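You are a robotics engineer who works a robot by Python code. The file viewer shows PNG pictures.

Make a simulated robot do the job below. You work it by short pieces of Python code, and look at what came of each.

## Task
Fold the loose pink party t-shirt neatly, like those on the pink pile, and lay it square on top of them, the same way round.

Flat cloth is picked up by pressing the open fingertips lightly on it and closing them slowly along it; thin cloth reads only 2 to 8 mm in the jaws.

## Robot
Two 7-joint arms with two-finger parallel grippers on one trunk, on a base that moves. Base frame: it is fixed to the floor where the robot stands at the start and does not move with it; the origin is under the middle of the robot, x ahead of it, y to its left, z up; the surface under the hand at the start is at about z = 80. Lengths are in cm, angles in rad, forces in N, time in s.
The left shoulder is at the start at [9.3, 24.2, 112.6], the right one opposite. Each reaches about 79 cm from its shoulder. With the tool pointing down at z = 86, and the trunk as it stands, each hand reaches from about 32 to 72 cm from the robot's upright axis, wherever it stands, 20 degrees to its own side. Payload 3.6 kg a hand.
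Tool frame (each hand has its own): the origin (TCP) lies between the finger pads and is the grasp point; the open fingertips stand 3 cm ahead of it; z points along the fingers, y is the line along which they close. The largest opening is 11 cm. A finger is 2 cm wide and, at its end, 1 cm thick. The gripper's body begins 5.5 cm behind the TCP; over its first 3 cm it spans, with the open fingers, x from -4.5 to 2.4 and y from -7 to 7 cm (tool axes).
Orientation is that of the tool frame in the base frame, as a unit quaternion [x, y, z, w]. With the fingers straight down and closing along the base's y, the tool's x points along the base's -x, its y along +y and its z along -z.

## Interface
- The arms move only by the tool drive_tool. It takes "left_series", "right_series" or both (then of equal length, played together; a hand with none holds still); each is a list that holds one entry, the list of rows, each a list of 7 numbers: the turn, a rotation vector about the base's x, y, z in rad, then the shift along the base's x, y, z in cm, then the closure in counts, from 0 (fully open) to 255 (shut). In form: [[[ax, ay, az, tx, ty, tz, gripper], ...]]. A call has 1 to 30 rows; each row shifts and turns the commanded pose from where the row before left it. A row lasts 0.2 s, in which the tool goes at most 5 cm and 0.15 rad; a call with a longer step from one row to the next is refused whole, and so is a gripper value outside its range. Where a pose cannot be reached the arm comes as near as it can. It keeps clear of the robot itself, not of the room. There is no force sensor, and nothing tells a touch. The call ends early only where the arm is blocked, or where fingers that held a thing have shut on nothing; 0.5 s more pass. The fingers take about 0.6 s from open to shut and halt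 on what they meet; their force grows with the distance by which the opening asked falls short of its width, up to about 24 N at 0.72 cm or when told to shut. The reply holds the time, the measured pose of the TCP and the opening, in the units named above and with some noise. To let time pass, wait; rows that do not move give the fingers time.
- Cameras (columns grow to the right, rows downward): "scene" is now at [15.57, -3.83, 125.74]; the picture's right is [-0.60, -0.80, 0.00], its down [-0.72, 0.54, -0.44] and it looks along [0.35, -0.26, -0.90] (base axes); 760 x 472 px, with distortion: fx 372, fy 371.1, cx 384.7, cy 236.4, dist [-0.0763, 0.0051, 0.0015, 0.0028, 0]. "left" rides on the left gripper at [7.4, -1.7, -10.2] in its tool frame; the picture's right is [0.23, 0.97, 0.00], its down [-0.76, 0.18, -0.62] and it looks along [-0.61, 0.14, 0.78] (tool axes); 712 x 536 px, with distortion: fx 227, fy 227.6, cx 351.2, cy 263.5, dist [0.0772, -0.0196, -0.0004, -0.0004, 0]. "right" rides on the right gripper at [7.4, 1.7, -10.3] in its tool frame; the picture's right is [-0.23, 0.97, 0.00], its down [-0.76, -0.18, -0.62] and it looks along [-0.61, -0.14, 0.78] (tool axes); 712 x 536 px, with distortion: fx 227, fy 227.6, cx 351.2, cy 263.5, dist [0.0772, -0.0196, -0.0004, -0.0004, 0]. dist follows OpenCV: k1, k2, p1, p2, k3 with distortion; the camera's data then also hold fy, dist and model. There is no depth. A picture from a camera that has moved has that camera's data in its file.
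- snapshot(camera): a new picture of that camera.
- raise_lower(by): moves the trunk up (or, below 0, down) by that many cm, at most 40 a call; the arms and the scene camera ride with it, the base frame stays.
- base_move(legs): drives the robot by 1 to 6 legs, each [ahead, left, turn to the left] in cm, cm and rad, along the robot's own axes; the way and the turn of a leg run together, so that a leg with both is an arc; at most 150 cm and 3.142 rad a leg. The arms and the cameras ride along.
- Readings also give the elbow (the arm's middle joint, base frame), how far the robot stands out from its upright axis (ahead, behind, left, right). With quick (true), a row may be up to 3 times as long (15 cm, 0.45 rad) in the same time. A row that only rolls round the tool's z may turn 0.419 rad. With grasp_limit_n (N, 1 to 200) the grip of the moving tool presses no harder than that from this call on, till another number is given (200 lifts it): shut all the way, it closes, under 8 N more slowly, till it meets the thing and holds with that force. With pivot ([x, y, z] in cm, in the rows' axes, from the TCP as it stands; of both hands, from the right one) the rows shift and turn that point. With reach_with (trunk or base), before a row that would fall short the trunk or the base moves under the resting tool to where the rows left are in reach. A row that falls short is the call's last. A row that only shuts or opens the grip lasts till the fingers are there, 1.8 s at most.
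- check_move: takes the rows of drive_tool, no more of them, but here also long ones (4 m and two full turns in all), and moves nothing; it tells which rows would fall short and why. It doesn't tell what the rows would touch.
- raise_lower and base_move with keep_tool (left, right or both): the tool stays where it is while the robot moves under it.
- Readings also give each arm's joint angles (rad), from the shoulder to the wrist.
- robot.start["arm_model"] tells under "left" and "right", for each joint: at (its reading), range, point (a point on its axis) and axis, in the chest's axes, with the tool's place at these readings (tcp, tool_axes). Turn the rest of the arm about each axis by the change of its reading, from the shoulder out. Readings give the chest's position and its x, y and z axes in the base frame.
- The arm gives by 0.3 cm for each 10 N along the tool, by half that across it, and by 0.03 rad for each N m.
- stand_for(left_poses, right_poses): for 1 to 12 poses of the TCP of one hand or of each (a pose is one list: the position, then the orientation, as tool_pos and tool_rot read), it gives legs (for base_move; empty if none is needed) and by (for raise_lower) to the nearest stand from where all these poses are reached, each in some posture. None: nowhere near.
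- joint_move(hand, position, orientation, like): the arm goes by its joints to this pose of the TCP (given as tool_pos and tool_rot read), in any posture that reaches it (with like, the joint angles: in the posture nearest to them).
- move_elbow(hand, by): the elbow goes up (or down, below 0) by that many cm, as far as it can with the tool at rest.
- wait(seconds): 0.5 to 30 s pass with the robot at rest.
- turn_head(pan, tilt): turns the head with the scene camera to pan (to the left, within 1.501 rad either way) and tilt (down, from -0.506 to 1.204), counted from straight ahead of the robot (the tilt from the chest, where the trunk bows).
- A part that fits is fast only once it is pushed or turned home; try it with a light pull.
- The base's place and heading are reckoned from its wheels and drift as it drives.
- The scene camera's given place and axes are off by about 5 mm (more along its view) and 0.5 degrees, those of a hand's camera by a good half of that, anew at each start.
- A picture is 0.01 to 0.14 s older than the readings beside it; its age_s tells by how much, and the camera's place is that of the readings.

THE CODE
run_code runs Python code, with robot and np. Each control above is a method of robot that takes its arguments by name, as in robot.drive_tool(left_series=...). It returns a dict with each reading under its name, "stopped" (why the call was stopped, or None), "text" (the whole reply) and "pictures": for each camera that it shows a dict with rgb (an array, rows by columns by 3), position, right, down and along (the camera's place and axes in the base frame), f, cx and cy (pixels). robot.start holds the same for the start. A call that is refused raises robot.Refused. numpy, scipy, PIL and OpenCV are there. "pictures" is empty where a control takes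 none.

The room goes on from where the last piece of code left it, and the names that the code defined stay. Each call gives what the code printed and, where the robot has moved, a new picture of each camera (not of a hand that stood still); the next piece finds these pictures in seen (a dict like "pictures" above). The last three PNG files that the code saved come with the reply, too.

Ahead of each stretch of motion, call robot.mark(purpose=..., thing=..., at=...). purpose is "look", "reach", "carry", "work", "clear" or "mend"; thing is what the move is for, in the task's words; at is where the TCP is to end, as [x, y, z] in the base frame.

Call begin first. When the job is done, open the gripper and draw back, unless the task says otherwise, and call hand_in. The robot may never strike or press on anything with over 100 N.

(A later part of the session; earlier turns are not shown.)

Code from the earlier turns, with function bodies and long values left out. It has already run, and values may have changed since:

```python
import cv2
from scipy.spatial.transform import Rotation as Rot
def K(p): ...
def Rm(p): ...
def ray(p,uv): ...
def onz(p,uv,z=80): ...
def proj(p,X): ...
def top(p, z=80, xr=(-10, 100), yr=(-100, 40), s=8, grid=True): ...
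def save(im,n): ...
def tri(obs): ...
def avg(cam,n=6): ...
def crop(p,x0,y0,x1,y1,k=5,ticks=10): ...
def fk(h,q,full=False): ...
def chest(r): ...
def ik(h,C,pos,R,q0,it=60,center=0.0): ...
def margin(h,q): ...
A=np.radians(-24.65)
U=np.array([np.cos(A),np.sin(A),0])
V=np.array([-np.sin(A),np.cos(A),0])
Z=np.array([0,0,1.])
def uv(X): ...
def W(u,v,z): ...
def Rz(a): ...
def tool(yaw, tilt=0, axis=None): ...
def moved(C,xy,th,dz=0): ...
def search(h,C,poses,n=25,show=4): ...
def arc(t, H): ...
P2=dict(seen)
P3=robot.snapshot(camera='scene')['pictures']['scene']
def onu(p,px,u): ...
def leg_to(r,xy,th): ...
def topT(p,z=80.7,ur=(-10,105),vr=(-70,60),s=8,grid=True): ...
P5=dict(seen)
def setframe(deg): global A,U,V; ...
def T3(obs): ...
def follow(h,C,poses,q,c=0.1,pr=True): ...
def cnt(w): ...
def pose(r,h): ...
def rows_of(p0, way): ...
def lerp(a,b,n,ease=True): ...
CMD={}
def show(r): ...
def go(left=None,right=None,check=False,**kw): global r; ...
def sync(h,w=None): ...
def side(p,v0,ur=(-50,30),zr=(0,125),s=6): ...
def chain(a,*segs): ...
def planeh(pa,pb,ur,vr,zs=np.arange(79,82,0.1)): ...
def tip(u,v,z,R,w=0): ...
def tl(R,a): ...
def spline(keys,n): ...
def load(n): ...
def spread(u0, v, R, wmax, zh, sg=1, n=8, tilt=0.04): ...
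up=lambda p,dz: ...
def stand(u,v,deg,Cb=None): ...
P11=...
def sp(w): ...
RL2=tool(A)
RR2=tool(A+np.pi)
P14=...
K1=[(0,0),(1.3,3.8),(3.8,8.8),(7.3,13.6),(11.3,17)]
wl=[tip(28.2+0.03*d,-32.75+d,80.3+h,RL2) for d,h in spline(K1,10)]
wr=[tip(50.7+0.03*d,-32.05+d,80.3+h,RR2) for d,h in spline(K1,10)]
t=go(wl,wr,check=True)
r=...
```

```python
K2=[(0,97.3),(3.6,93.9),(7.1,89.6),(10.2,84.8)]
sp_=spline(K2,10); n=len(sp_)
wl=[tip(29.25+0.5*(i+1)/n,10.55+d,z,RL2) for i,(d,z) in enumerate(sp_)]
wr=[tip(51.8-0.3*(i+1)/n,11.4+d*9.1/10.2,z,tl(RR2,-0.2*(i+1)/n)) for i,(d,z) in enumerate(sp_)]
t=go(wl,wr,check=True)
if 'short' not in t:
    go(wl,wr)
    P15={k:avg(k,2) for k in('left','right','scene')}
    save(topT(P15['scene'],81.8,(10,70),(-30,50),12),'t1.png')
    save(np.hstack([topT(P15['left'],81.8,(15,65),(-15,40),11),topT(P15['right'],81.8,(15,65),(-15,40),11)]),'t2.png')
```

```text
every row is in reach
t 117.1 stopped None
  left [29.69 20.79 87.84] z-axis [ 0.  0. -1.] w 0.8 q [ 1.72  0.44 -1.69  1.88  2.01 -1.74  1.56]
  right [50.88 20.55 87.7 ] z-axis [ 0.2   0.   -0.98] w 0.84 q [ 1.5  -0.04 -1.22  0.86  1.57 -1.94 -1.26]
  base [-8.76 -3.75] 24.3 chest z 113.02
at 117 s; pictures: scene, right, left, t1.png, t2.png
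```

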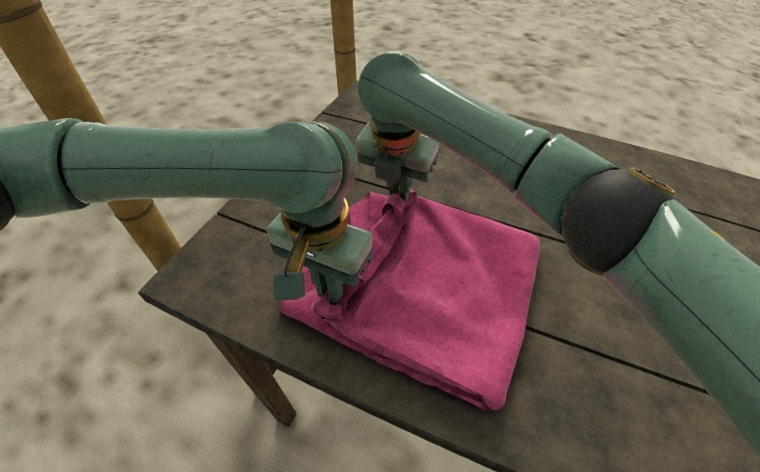

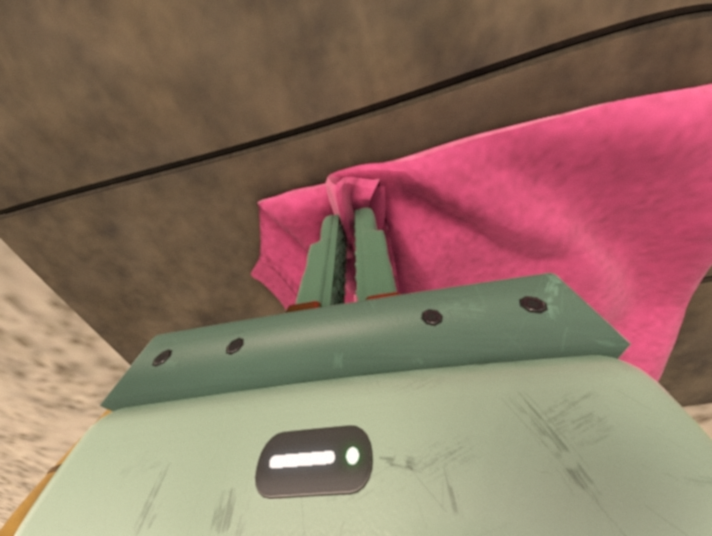

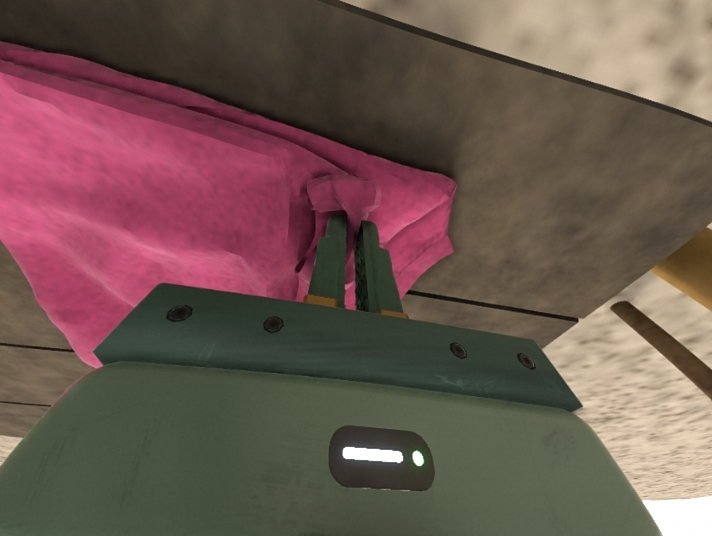

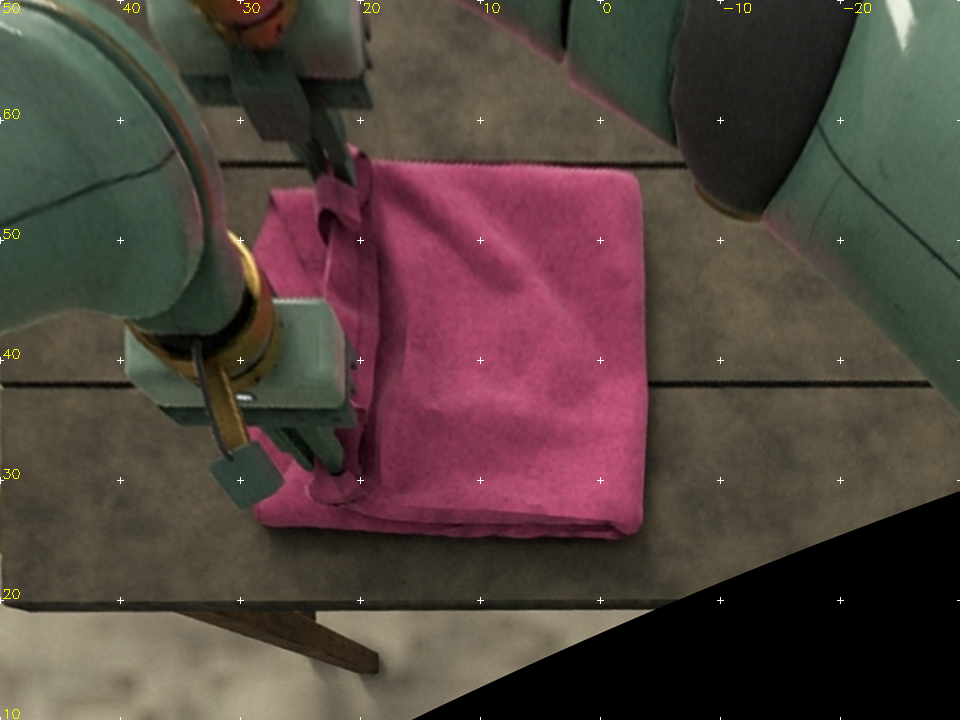

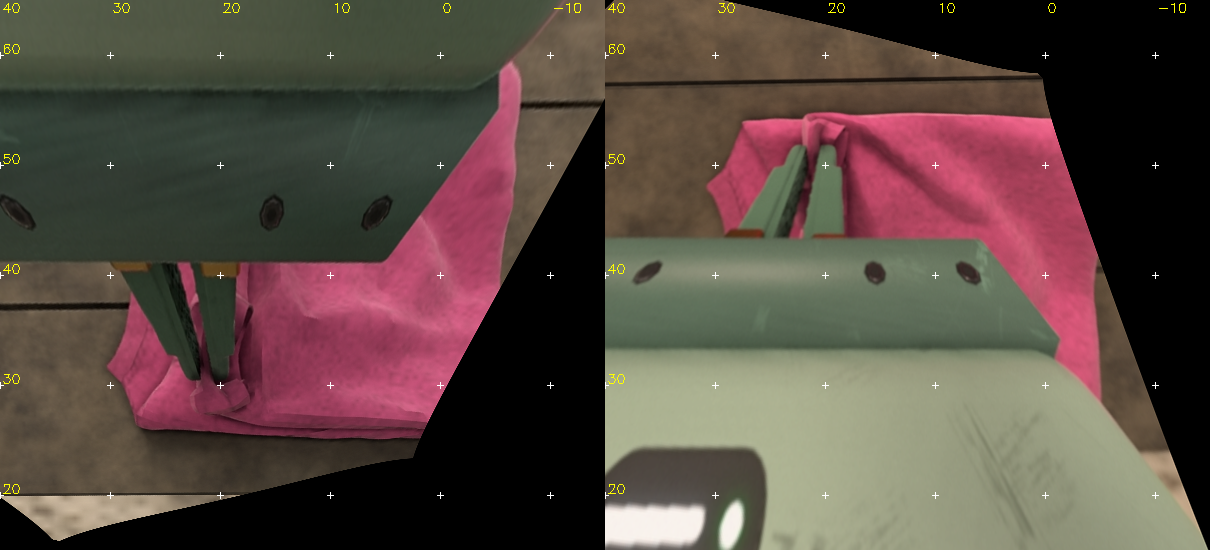

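```python
robot.mark(purpose="clear",thing="pink t-shirt, hem",at=W(30,17,91).tolist())
KS=[(0.2,84.6,1.8),(0.5,84.3,3.2),(1.8,83.9,3.4),(3.6,83.7,3.4),(5.2,84.2,3.4),(5.4,86.5,3.4),(3,88.3,3),(-0.5,89,2),(-3,89,1)]
wl=[tip(29.75,20.75+d,z,RL2,w) for d,z,w in KS]
wr=[tip(51.5,20.5+d,z,tl(RR2,-0.2-0.03*max(d,0)),w) for d,z,w in KS]
t=go(wl,wr,check=True)
if 'short' not in t:
    go(wl,wr)
    P15={k:avg(k,2) for k in('left','right','scene')}
    save(topT(P15['scene'],82.2,(10,70),(-30,50),12),'t1.png')
    save(np.hstack([topT(P15['left'],82.2,(15,65),(-15,40),11),topT(P15['right'],82.2,(15,65),(-15,40),11)]),'t2.png')
```

```text
every row is in reach
t 119.4 stopped None
  left [29.73 17.85 92.06] z-axis [ 0.  0. -1.] w 0.94 q [ 1.84  0.36 -1.69  1.89  2.14 -1.76  1.64]
  right [50.84 17.58 91.93] z-axis [ 0.2   0.   -0.98] w 0.94 q [ 1.53  0.09 -1.19  1.09  1.72 -2.12 -1.1 ]
  base [-8.76 -3.74] 24.3 chest z 112.94
at 119 s; pictures: scene, right, left, t1.png, t2.png
```

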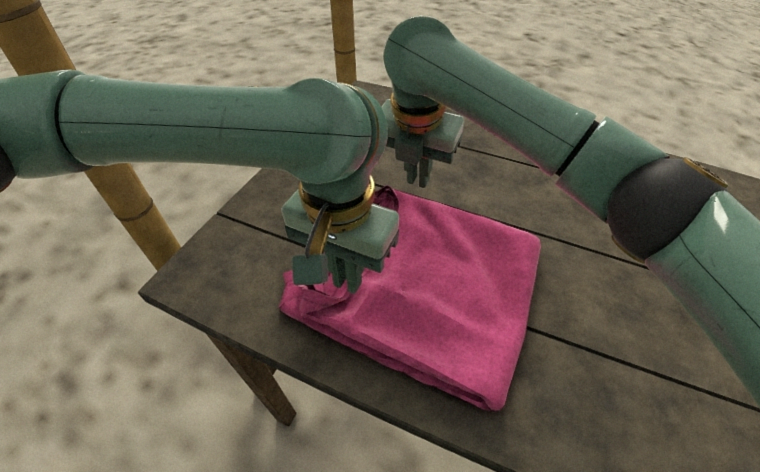

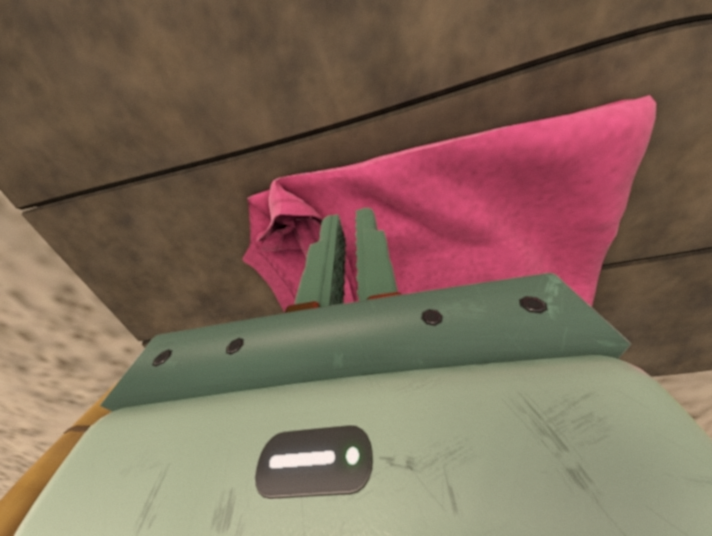

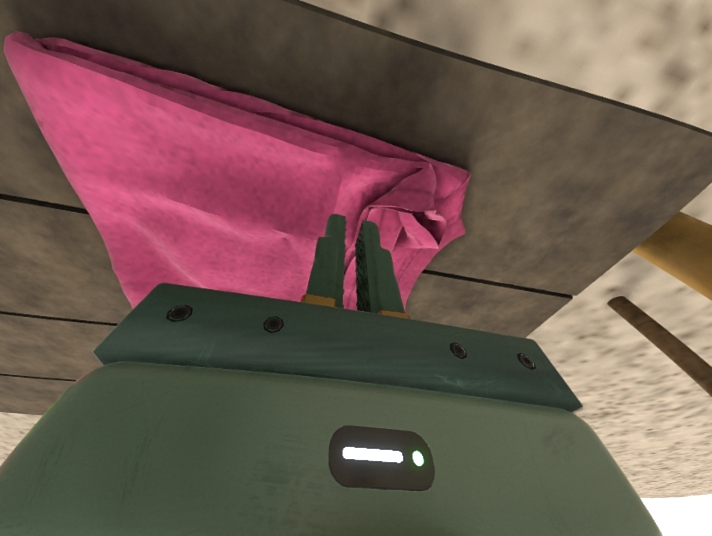

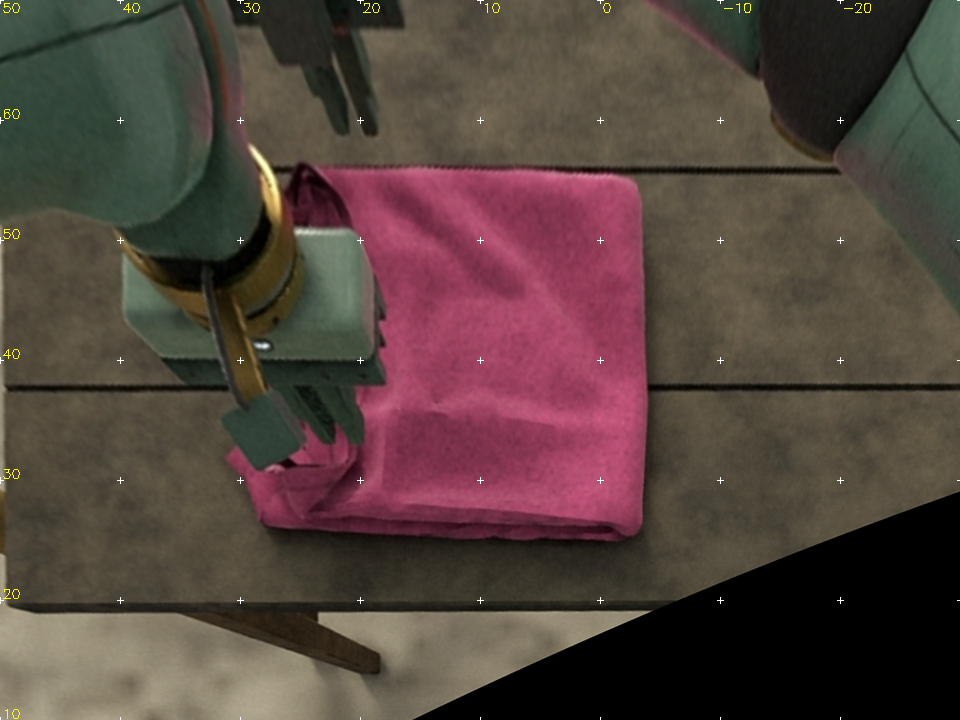

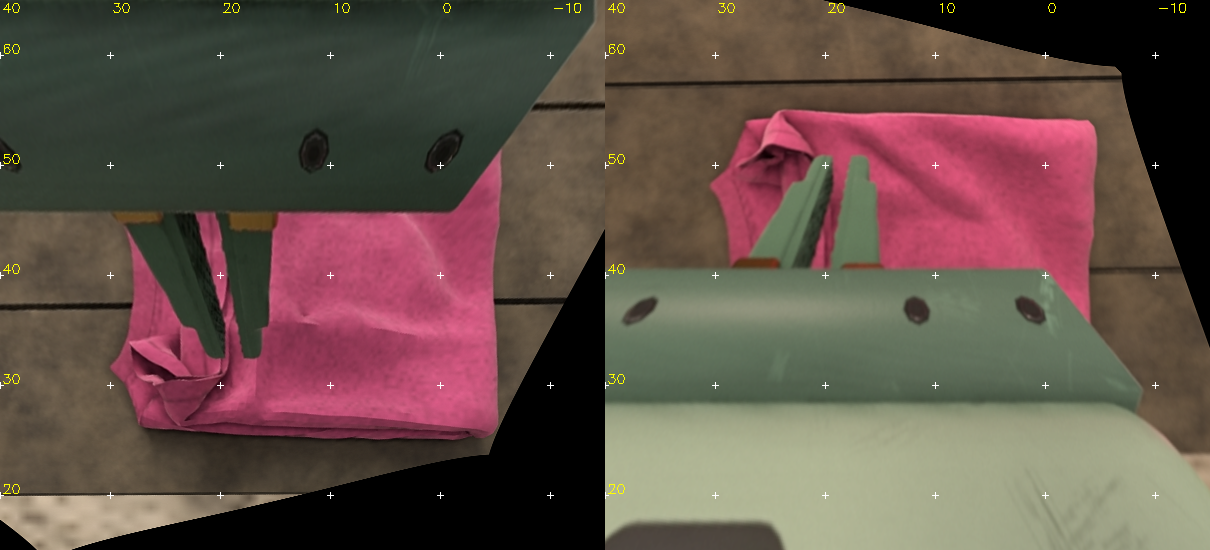

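```python
save(np.hstack([crop(P15['left'],310,130,490,320,4),crop(P15['right'],225,140,405,330,4)]),'c1.png')
save(crop(P15['scene'],270,170,430,350,5),'c2.png')
print('L hook corner',T3([(P15['left'],(366,208)),(P15['scene'],(347,297))]))
print('R peak',T3([(P15['right'],(274,181)),(P15['scene'],(387,186))]))
```

```text
L hook corner (array([29.44, 18.75, 86.83]), [array([-1.7,  2.6]), array([-1.2,  1.2])])
R peak (array([54.89, 24.04, 83.47]), [array([-3.5,  1.1]), array([1.5, 0.8])])
at 119 s; pictures: c1.png, c2.png
```

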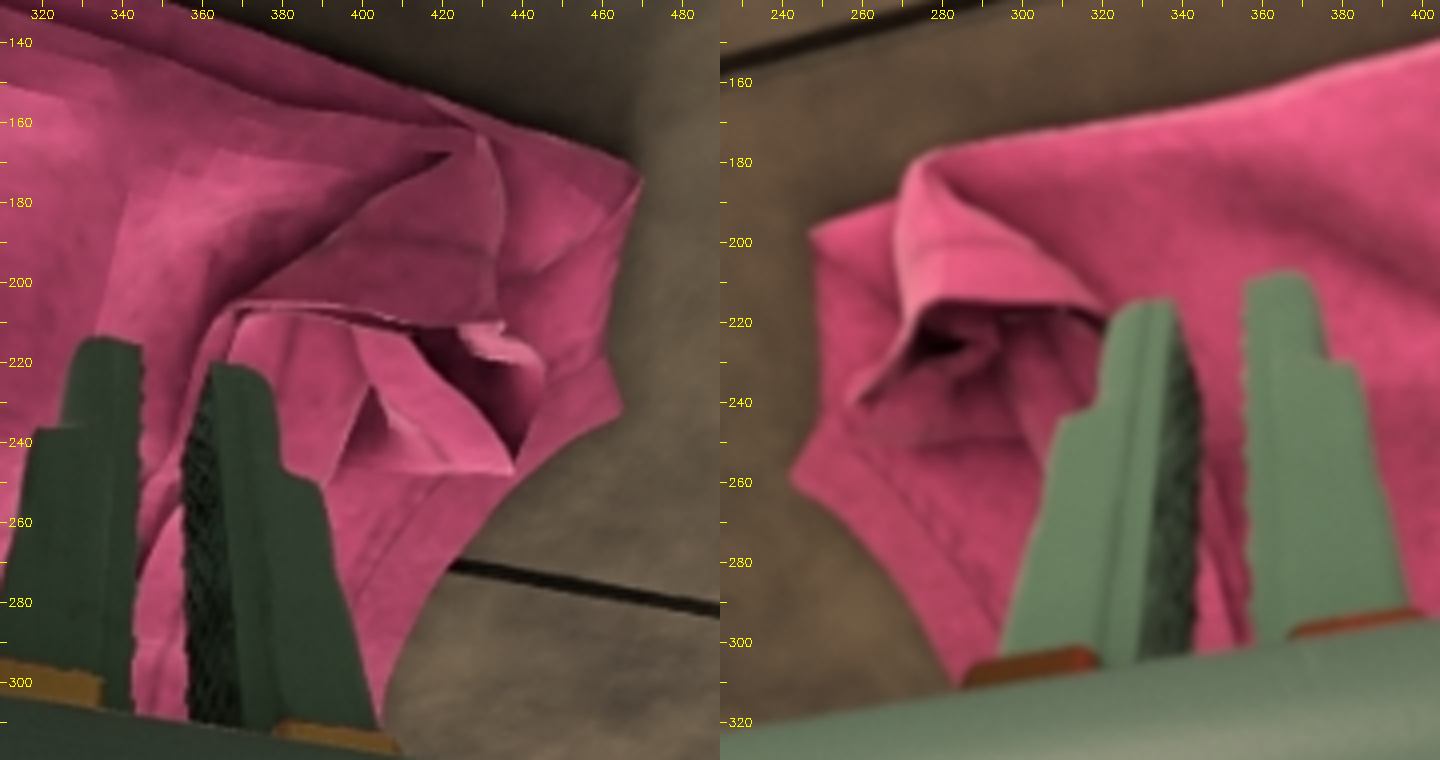

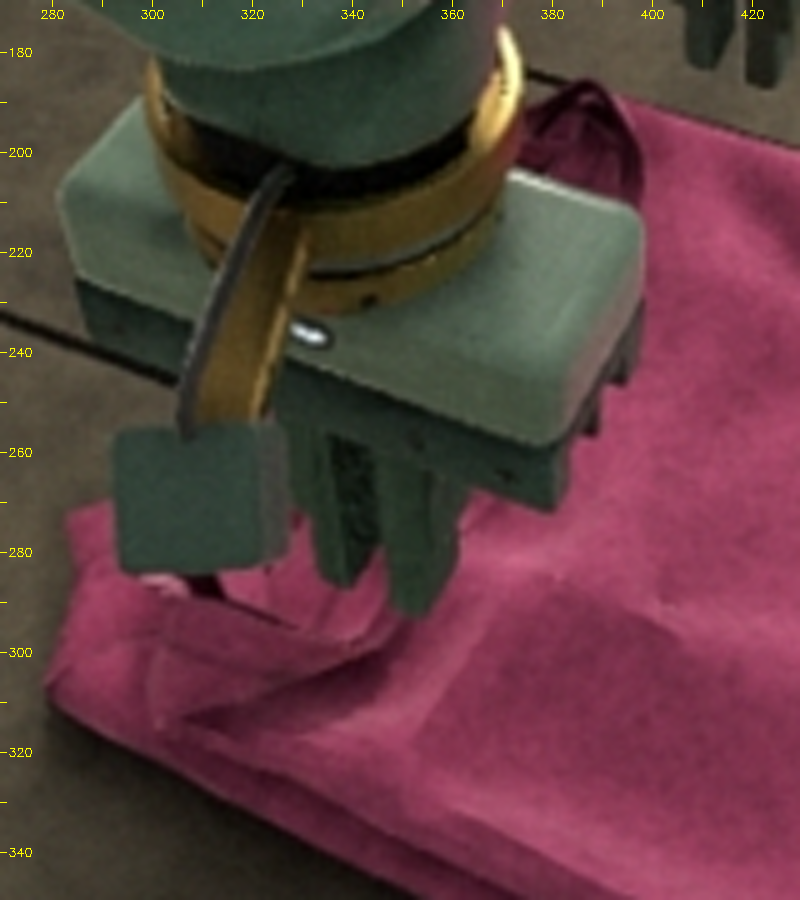

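```python
def spreadv(u,v0,R,wmax,zh,n=8,tilt=0.07):
    Rt=Rot.from_rotvec(U*tilt).as_matrix()@R; out=[]
    for i in range(n+1):
        w=0.4+(wmax-0.4)*i/n
        out.append(tip(u,v0+(w-0.4)/2,zh+tilt*(w/2+0.5),Rt,w))
    return out
sl=spreadv(29.6,16.2,RL2,11,80.8); sr=spreadv(51.0,16.6,tl(RR2,-0.25),11,80.85)
print(sl[-1][1][:,1]@V, sl[-1][1][:,1]@Z)
wl=lerp(CMD['left'],up(sl[0],4.5),2)+lerp(up(sl[0],4.5),sl[0],3)+sl[1:]+[sl[-1]]+lerp(sl[-1],(sl[-1][0]+Z*11-V*5,RL2,10),5)
wr=lerp(CMD['right'],up(sr[0],4.5),2)+lerp(up(sr[0],4.5),sr[0],3)+sr[1:]+[sr[-1]]+lerp(sr[-1],(sr[-1][0]+Z*11-V*5,tl(RR2,-0.1),10),5)
wl[-5]=up(sl[-1],1.8);wl[-4]=up(sl[-1],4.3);wr[-5]=up(sr[-1],1.8);wr[-4]=up(sr[-1],4.3)
t=go(wl,wr,check=True)
if 'short' not in t:
    robot.mark(purpose="work",thing="pink t-shirt, smooth the hem",at=sl[-1][0].tolist())
    go(wl,wr)
    P16={k:avg(k,2) for k in('left','right','scene')}
    save(topT(P16['scene'],82.2,(10,70),(-30,50),12),'t1.png')
    save(np.hstack([topT(P16['left'],82.2,(15,65),(-15,40),11),topT(P16['right'],82.2,(15,65),(-15,40),11)]),'t2.png')
```

```text
0.9975510002532796 0.06994284733753277
every row is in reach
t 123.8 stopped None
  left [29.56 16.41 95.27] z-axis [-0.  0. -1.] w 10.15 q [ 1.92  0.33 -1.67  1.88  2.24 -1.79  1.68]
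  right [50.15 16.75 95.24] z-axis [ 0.1   0.   -0.99] w 10.04 q [ 1.57  0.1  -1.12  1.07  1.9  -2.27 -1.04]
  base [-8.76 -3.75] 24.3 chest z 113.04
at 124 s; pictures: scene, right, left, t1.png, t2.png
```

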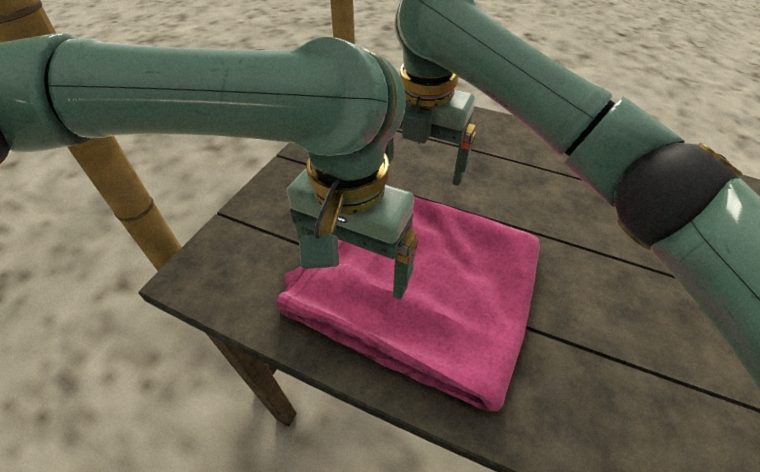

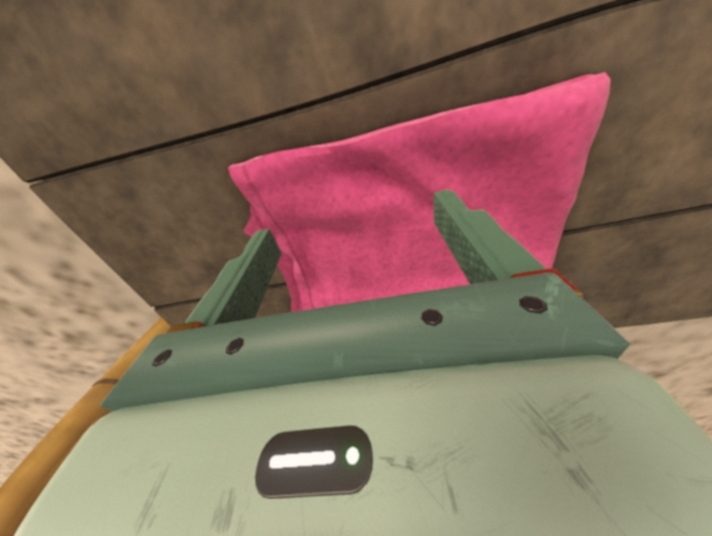

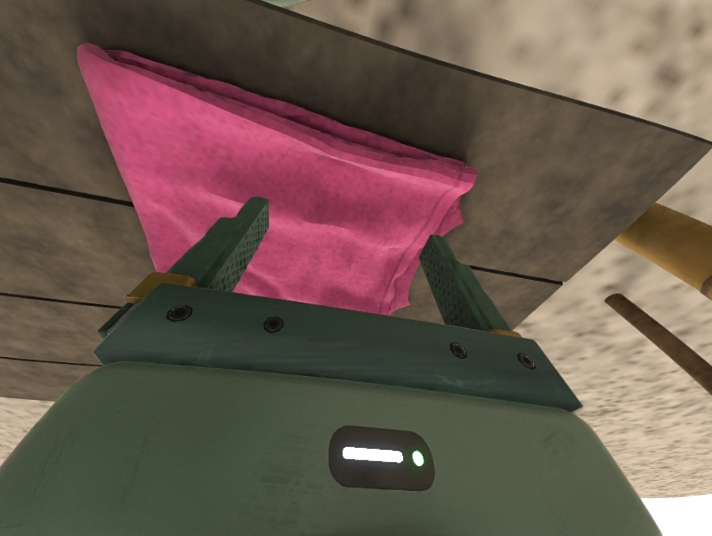

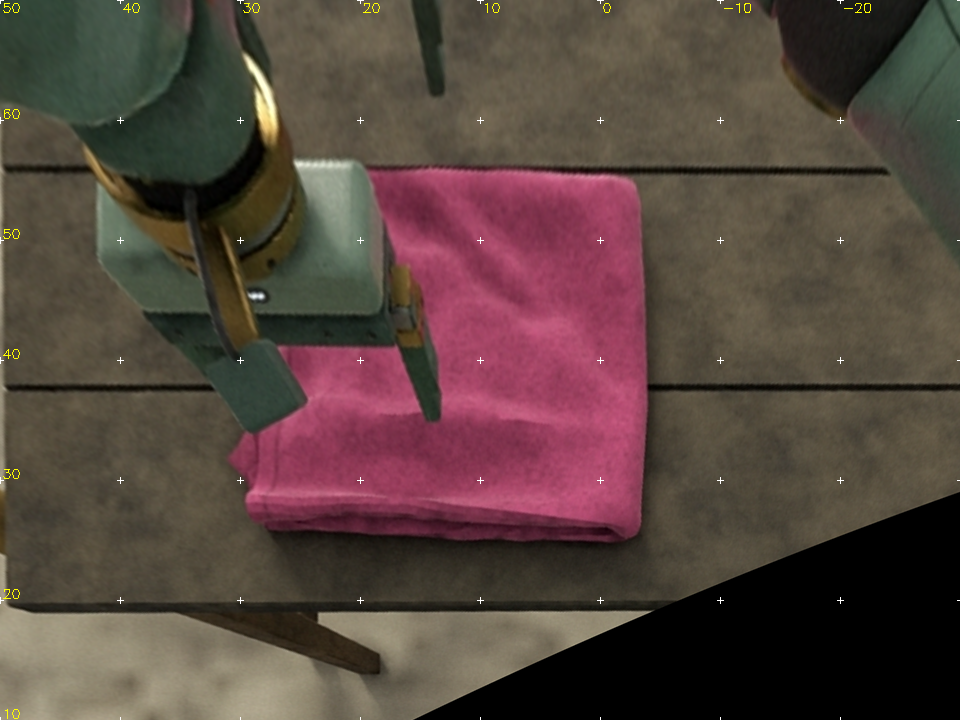

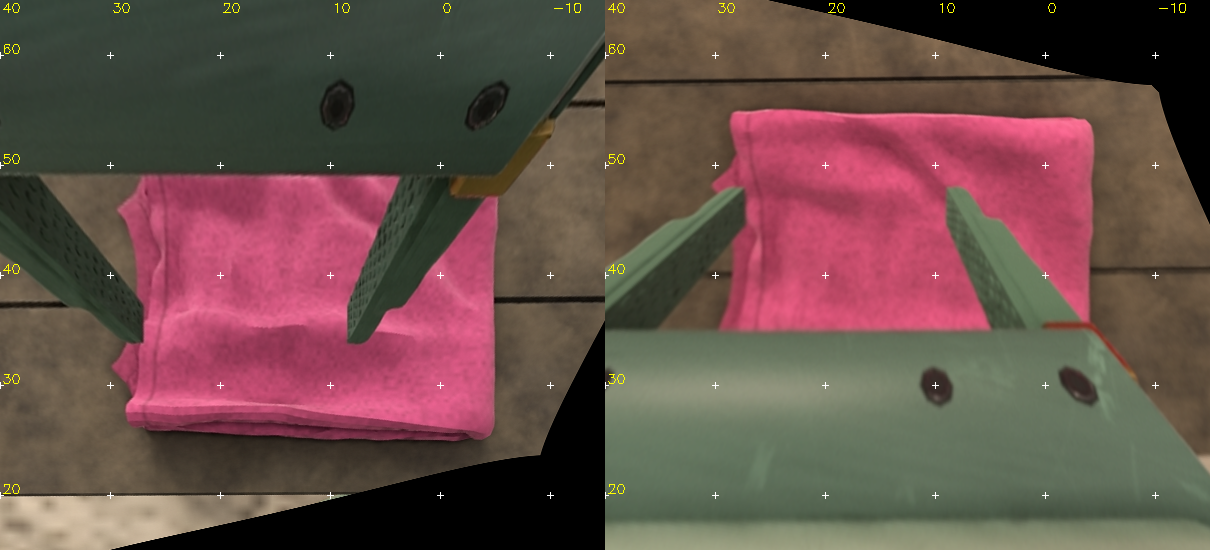

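```python
robot.mark(purpose="look",thing="way round the table",at=list(map(float,r['left_tool_pos'])))
r=robot.turn_head(pan=1.0,tilt=0.3)
P17=avg('scene',3)
g=lambda p:topT(p,0,(-120,260),(-180,300),2,False)
ims=[g(P17),g(P16['left']),g(P16['right']),g(P16['scene'])]
for im in ims:
    for u in range(-100,251,50):
        for v in range(-150,301,50):
            c=(int((300-v)*2),int((260-u)*2)); cv2.drawMarker(im,c,(255,0,0),cv2.MARKER_CROSS,7,1)
            if v==300: cv2.putText(im,str(u),(4,c[1]),0,0.5,(255,255,0),1)
            if u==250: cv2.putText(im,str(v),(c[0],14),0,0.5,(255,255,0),1)
save(ims[0],'t1.png'); save(np.vstack([ims[1],ims[3]])[::1],'t2.png')
```

```text
at 125 s; pictures: scene, t1.png, t2.png
```

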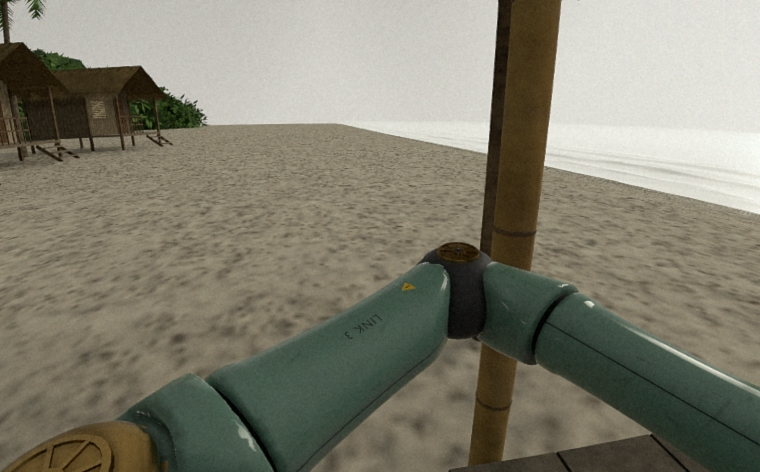

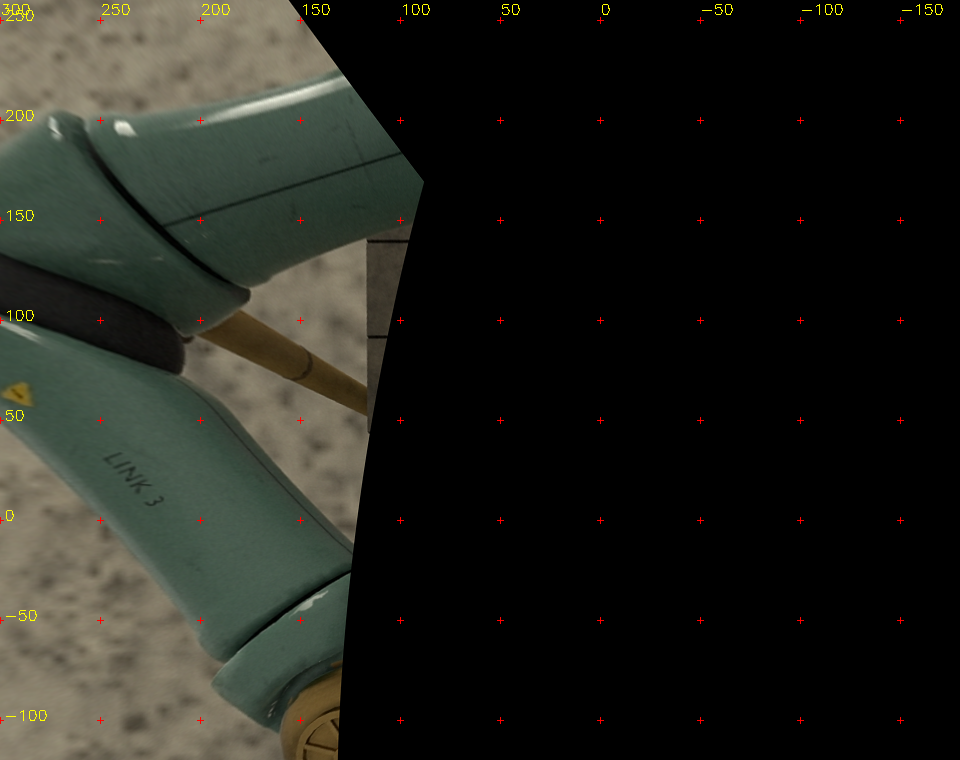

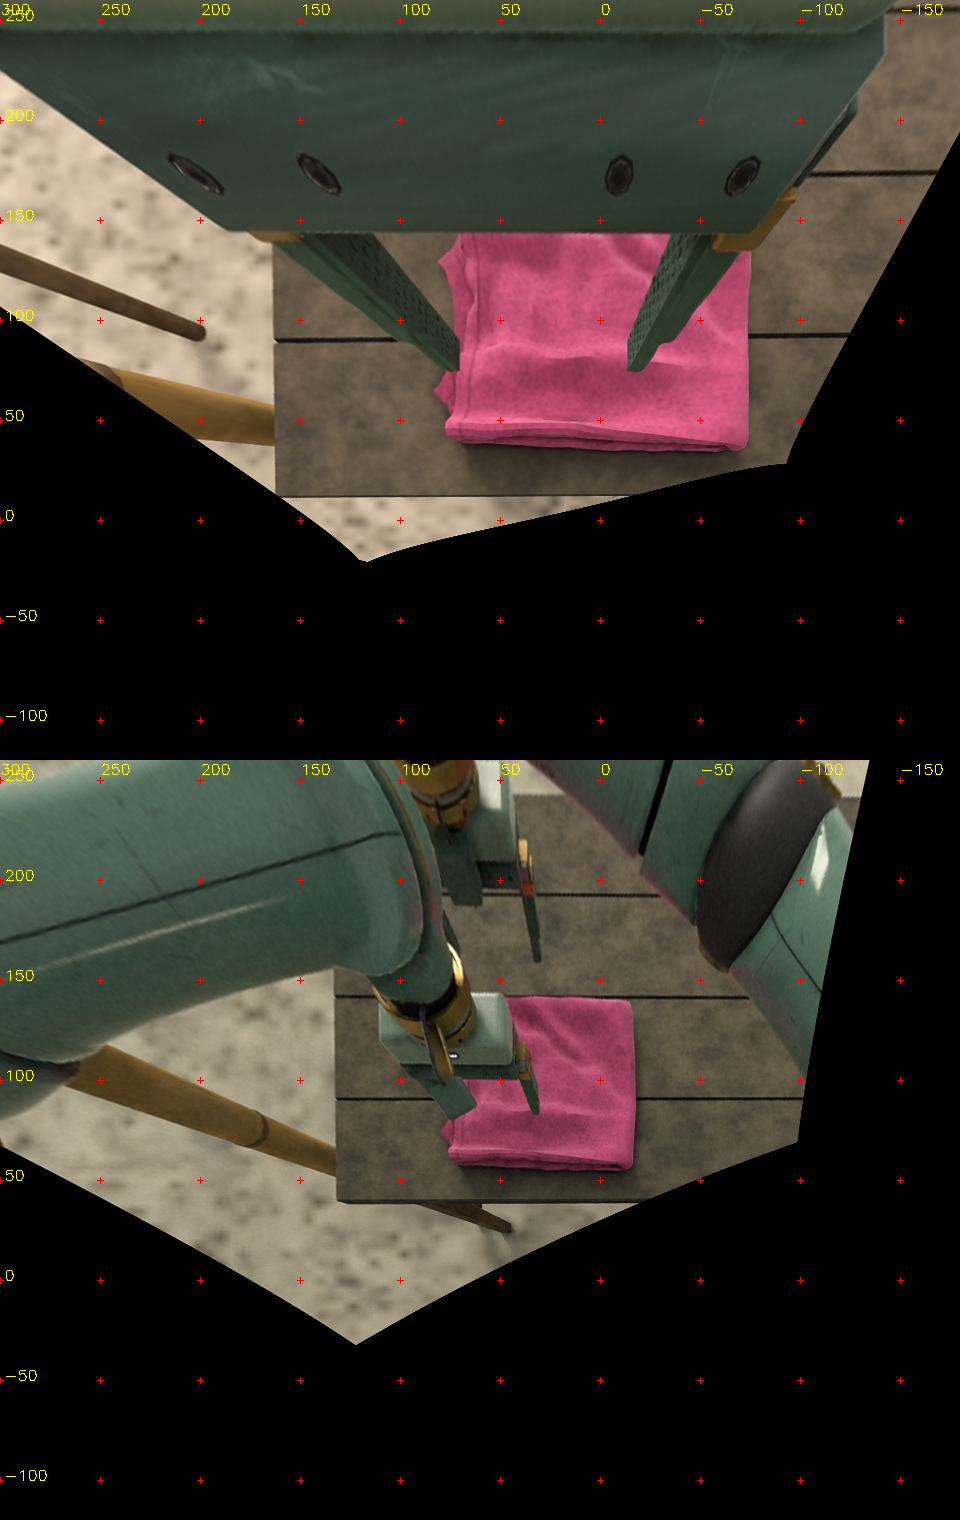

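```python
def bearing_fix(obs):
    M=[];b=[]
    for p,px in obs:
        d=uv(ray(p,[px]))[0]; d/=np.linalg.norm(d); n=np.array([-d[1],d[0]]); M.append(n); b.append(n@uv(p['position'])[0])
    M=np.array(M);b=np.array(b); x=np.linalg.lstsq(M,b,rcond=None)[0]; return x,M@x-b
print('far pole',bearing_fix([(P3,(186,50)),(P3,(202,350)),(P5['scene'],(110,10)),(P5['scene'],(152,105)),(P15['scene'],(342,5)),(P15['scene'],(345,70)),(P14['scene'],(248,5)),(P14['scene'],(257,52))]))
print('near pole',bearing_fix([(P17,(531,50)),(P17,(490,430)),(P16['scene'],(135,205)),(P16['left'],(680,238)),(P2['left'],(538,235)),(P5['left'],(672,247))]))
for u in (98,104,110):
    print(u,'sign',onu(P3,[(413,135),(413,239),(370,179),(370,194)],u).round(0).tolist(),'right corner',onu(P2['scene'],[(284,30),(460,13)],u).round(0).tolist())
print('pile',uv(onz(P11['scene'],[(630,91),(712,84.5),(722,165)],84)), 'far edge',uv(onz(P11['scene'],[(600,99),(300,132)],80)))
save(crop(P11['scene'],600,70,760,200,7),'c1.png')
```

```text
far pole (array([103.62,  59.88]), array([-0.74, -1.59,  1.18,  0.92,  0.44, -0.01,  0.14, -0.35]))
near pole (array([29.55, 59.21]), array([-0.38, -0.56,  0.85, -0.41, -0.43,  0.89]))
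98 sign [[98.0, 5.0, 154.0], [98.0, 5.0, 131.0], [98.0, 14.0, 145.0], [98.0, 14.0, 141.0]] right corner [[98.0, -73.0, 132.0], [98.0, -167.0, 132.0]]
104 sign [[104.0, 5.0, 155.0], [104.0, 5.0, 130.0], [104.0, 15.0, 145.0], [104.0, 15.0, 141.0]] right corner [[104.0, -77.0, 131.0], [104.0, -178.0, 131.0]]
110 sign [[110.0, 5.0, 156.0], [110.0, 5.0, 129.0], [110.0, 16.0, 145.0], [110.0, 16.0, 141.0]] right corner [[110.0, -82.0, 130.0], [110.0, -190.0, 131.0]]
pile [[  92.05  -96.32]
 [  92.41 -124.59]
 [  61.25  -95.75]] far edge [[ 95.91 -91.77]
 [ 95.97 -12.99]]
at 125 s; pictures: c1.png
```

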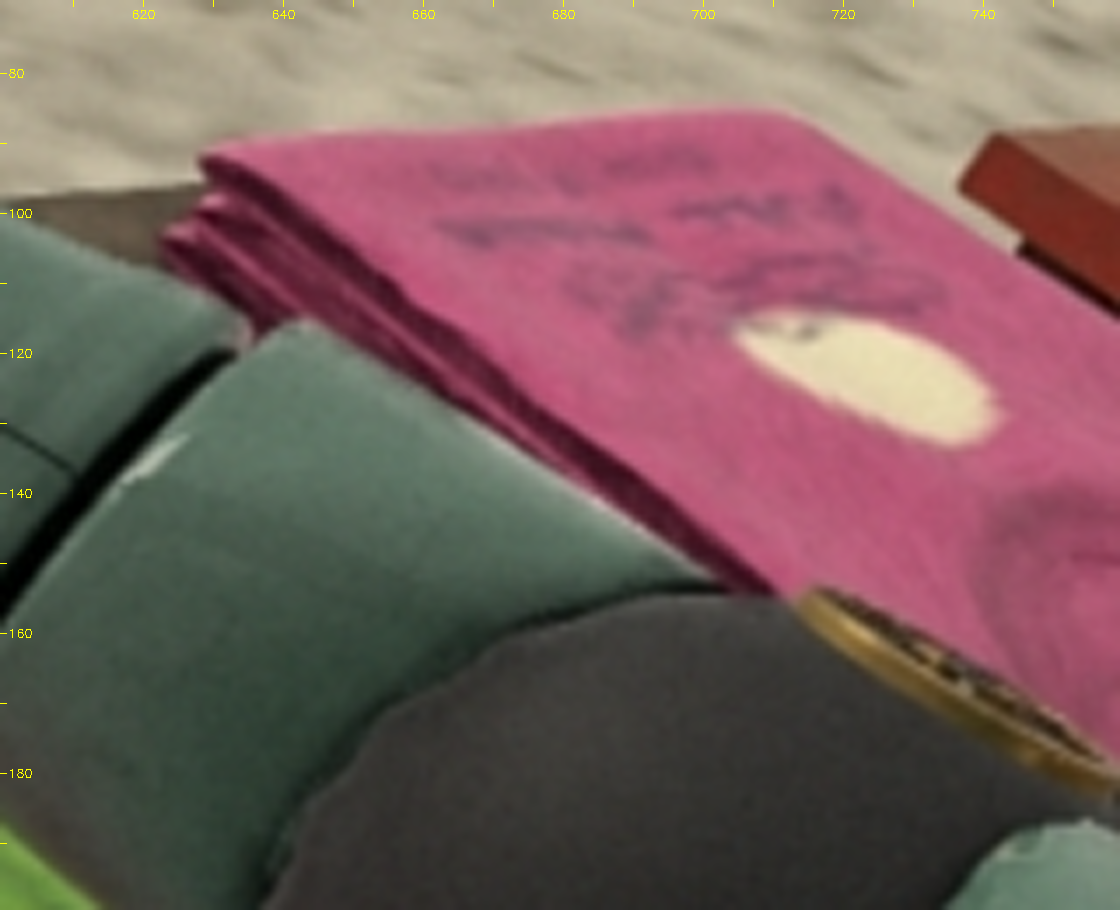

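```python
def ru(R,a): return Rot.from_rotvec(U*a).as_matrix()@R
TAU=0.25
RLf=ru(tool(A-np.pi),TAU); RRf=ru(tool(A),TAU)
print(np.r_[uv(RLf[:,2])[0],RLf[2,2]])
C=stand(-9,-2,-24)
follow('left',C,[tip(50,-3,88,RLf)[:2],tip(50,-3,81,RLf)[:2]],[1.3,0.8,-1.2,1.6,1.9,-1.9,-1.3])
follow('right',C,[tip(30,-3,88,RRf)[:2],tip(30,-3,81,RRf)[:2]],[1.6,0,-1.7,1.6,1.9,-1.8,1.8])
robot.mark(purpose="reach",thing="folded pink t-shirt, fold edge",at=W(50,-3.5,84).tolist())
r=robot.turn_head(pan=0.25,tilt=0.85)
r=robot.base_move(legs=[leg_to(r,W(-9,-2,0),A+np.radians(-24))]); show(r); sync('left');sync('right')
wl=lerp(CMD['left'],tip(50,-3,88,RLf,4.2),20); wr=lerp(CMD['right'],tip(30,-3,88,RRf,4.2),20)
print(np.array(rows_of(CMD['left'][:2],wl))[:,2].sum(),np.array(rows_of(CMD['right'][:2],wr))[:,2].sum(),np.linalg.norm(np.array(rows_of(CMD['right'][:2],wr))[:,:3],axis=1).max())
print(min(np.linalg.norm(a[0]-b[0]) for a,b in zip(wl,wr)))
t=go(wl,wr,check=True)
```

```text
[-0.    0.25 -0.97]
   [ 1.77  0.58 -1.67  1.49  2.24 -2.12 -1.09] e0.00 0.00 m0.62 [ 40.17  18.63 112.15]
   [ 1.61  0.56 -1.64  1.43  2.05 -2.   -1.17] e0.00 0.00 m0.81 [ 39.82  18.1  107.72]
   [ 1.61 -0.07 -1.52  1.65  1.99 -1.68  1.8 ] e0.00 0.00 m0.33 [ 19.45 -35.35 107.76]
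   [ 1.45 -0.07 -1.58  1.59  1.81 -1.62  1.72] e0.00 0.00 m0.33 [ 18.26 -34.9  102.6 ]
t 129.7 stopped None
  left [ 31.41 -18.04  95.24] z-axis [-0.  0. -1.] w 10.15 q [ 1.91  0.33 -1.67  1.88  2.24 -1.79  1.68]
  right [ 44.99 -33.5   95.18] z-axis [ 0.07 -0.08 -0.99] w 10.04 q [ 1.57  0.1  -1.12  1.07  1.9  -2.27 -1.04]
  base [-8.99 -2.  ] -25.1 chest z 113.04
-2.258289624783132 -2.272236715068724 0.14331657754126362
8.370027422669965
right hand would fall short: row 10, 12 (row 10: the arm would meet the other arm; short by 1.7 cm and 0.122 rad; the last pose is in reach with the trunk moved by -10.0 cm; with reach_with the robot looks for a place from which the rows are in reach)
at 130 s; pictures: scene, right, left
```

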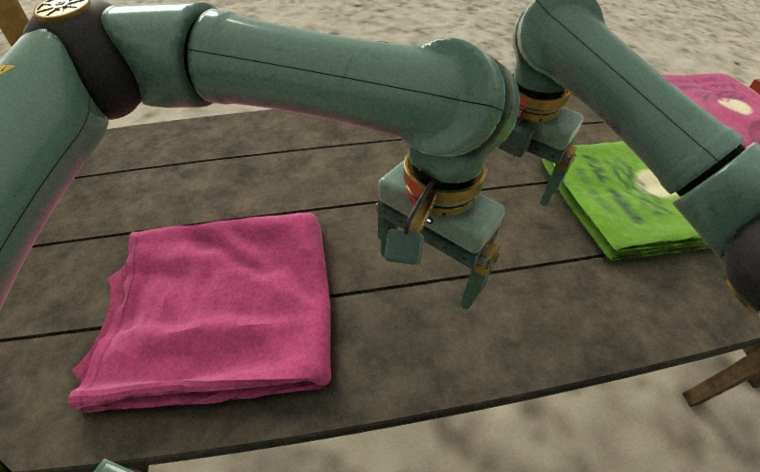

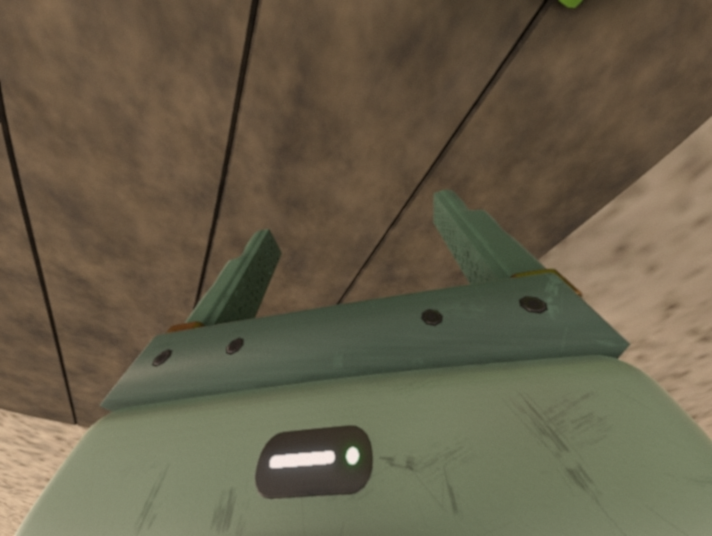

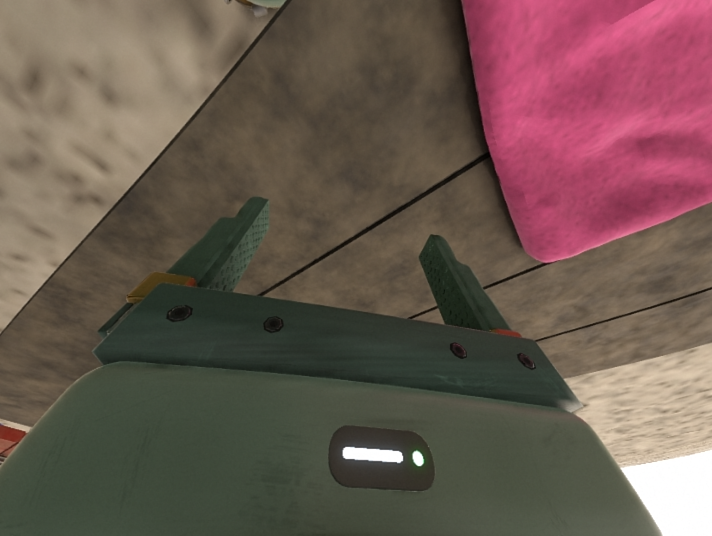

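```python
def bez(a,c,b,n,tp=lambda t:t):
    base=lerp(a,b,n); out=[]
    for i,(p,R,w) in enumerate(base):
        t=(i+1)/n; t=tp(0.5*t+0.5*(3*t*t-2*t**3))
        out.append(((1-t)**2*np.array(a[0])+2*t*(1-t)*np.array(c)+t*t*np.array(b[0]),R,w))
    return out
wl=bez(CMD['left'],W(38,-2,94),tip(50,-3,88,RLf,4.2),20,lambda t:1-(1-t)**1.5); wr=bez(CMD['right'],W(29,-38,94),tip(30,-3,88,RRf,4.2),20,lambda t:t**1.2)
print(min(np.linalg.norm(a[0]-b[0]) for a,b in zip(wl,wr)))
t=go(wl,wr,check=True)
if 'short' not in t:
    go(wl,wr)
    P18={k:avg(k,2) for k in('left','right','scene')}
    save(topT(P18['scene'],81.5,(10,70),(-30,50),12),'t1.png')
    save(np.hstack([topT(P18['left'],81.2,(20,60),(-15,15),18),topT(P18['right'],81.2,(20,60),(-15,15),18)]),'t2.png')
```

```text
19.999999999999996
every row is in reach
t 134.1 stopped None
  left [49.95 -3.76 90.84] z-axis [-0.    0.25 -0.97] w 4.23 q [ 1.53  0.62 -1.32  1.55  2.27 -2.46 -0.86]
  right [29.97 -3.78 90.91] z-axis [ 0.    0.24 -0.97] w 4.23 q [ 1.72 -0.11 -1.63  1.64  2.03 -1.53  1.74]
  base [-8.99 -2.  ] -25.1 chest z 113.15
at 134 s; pictures: scene, right, left, t1.png, t2.png
```

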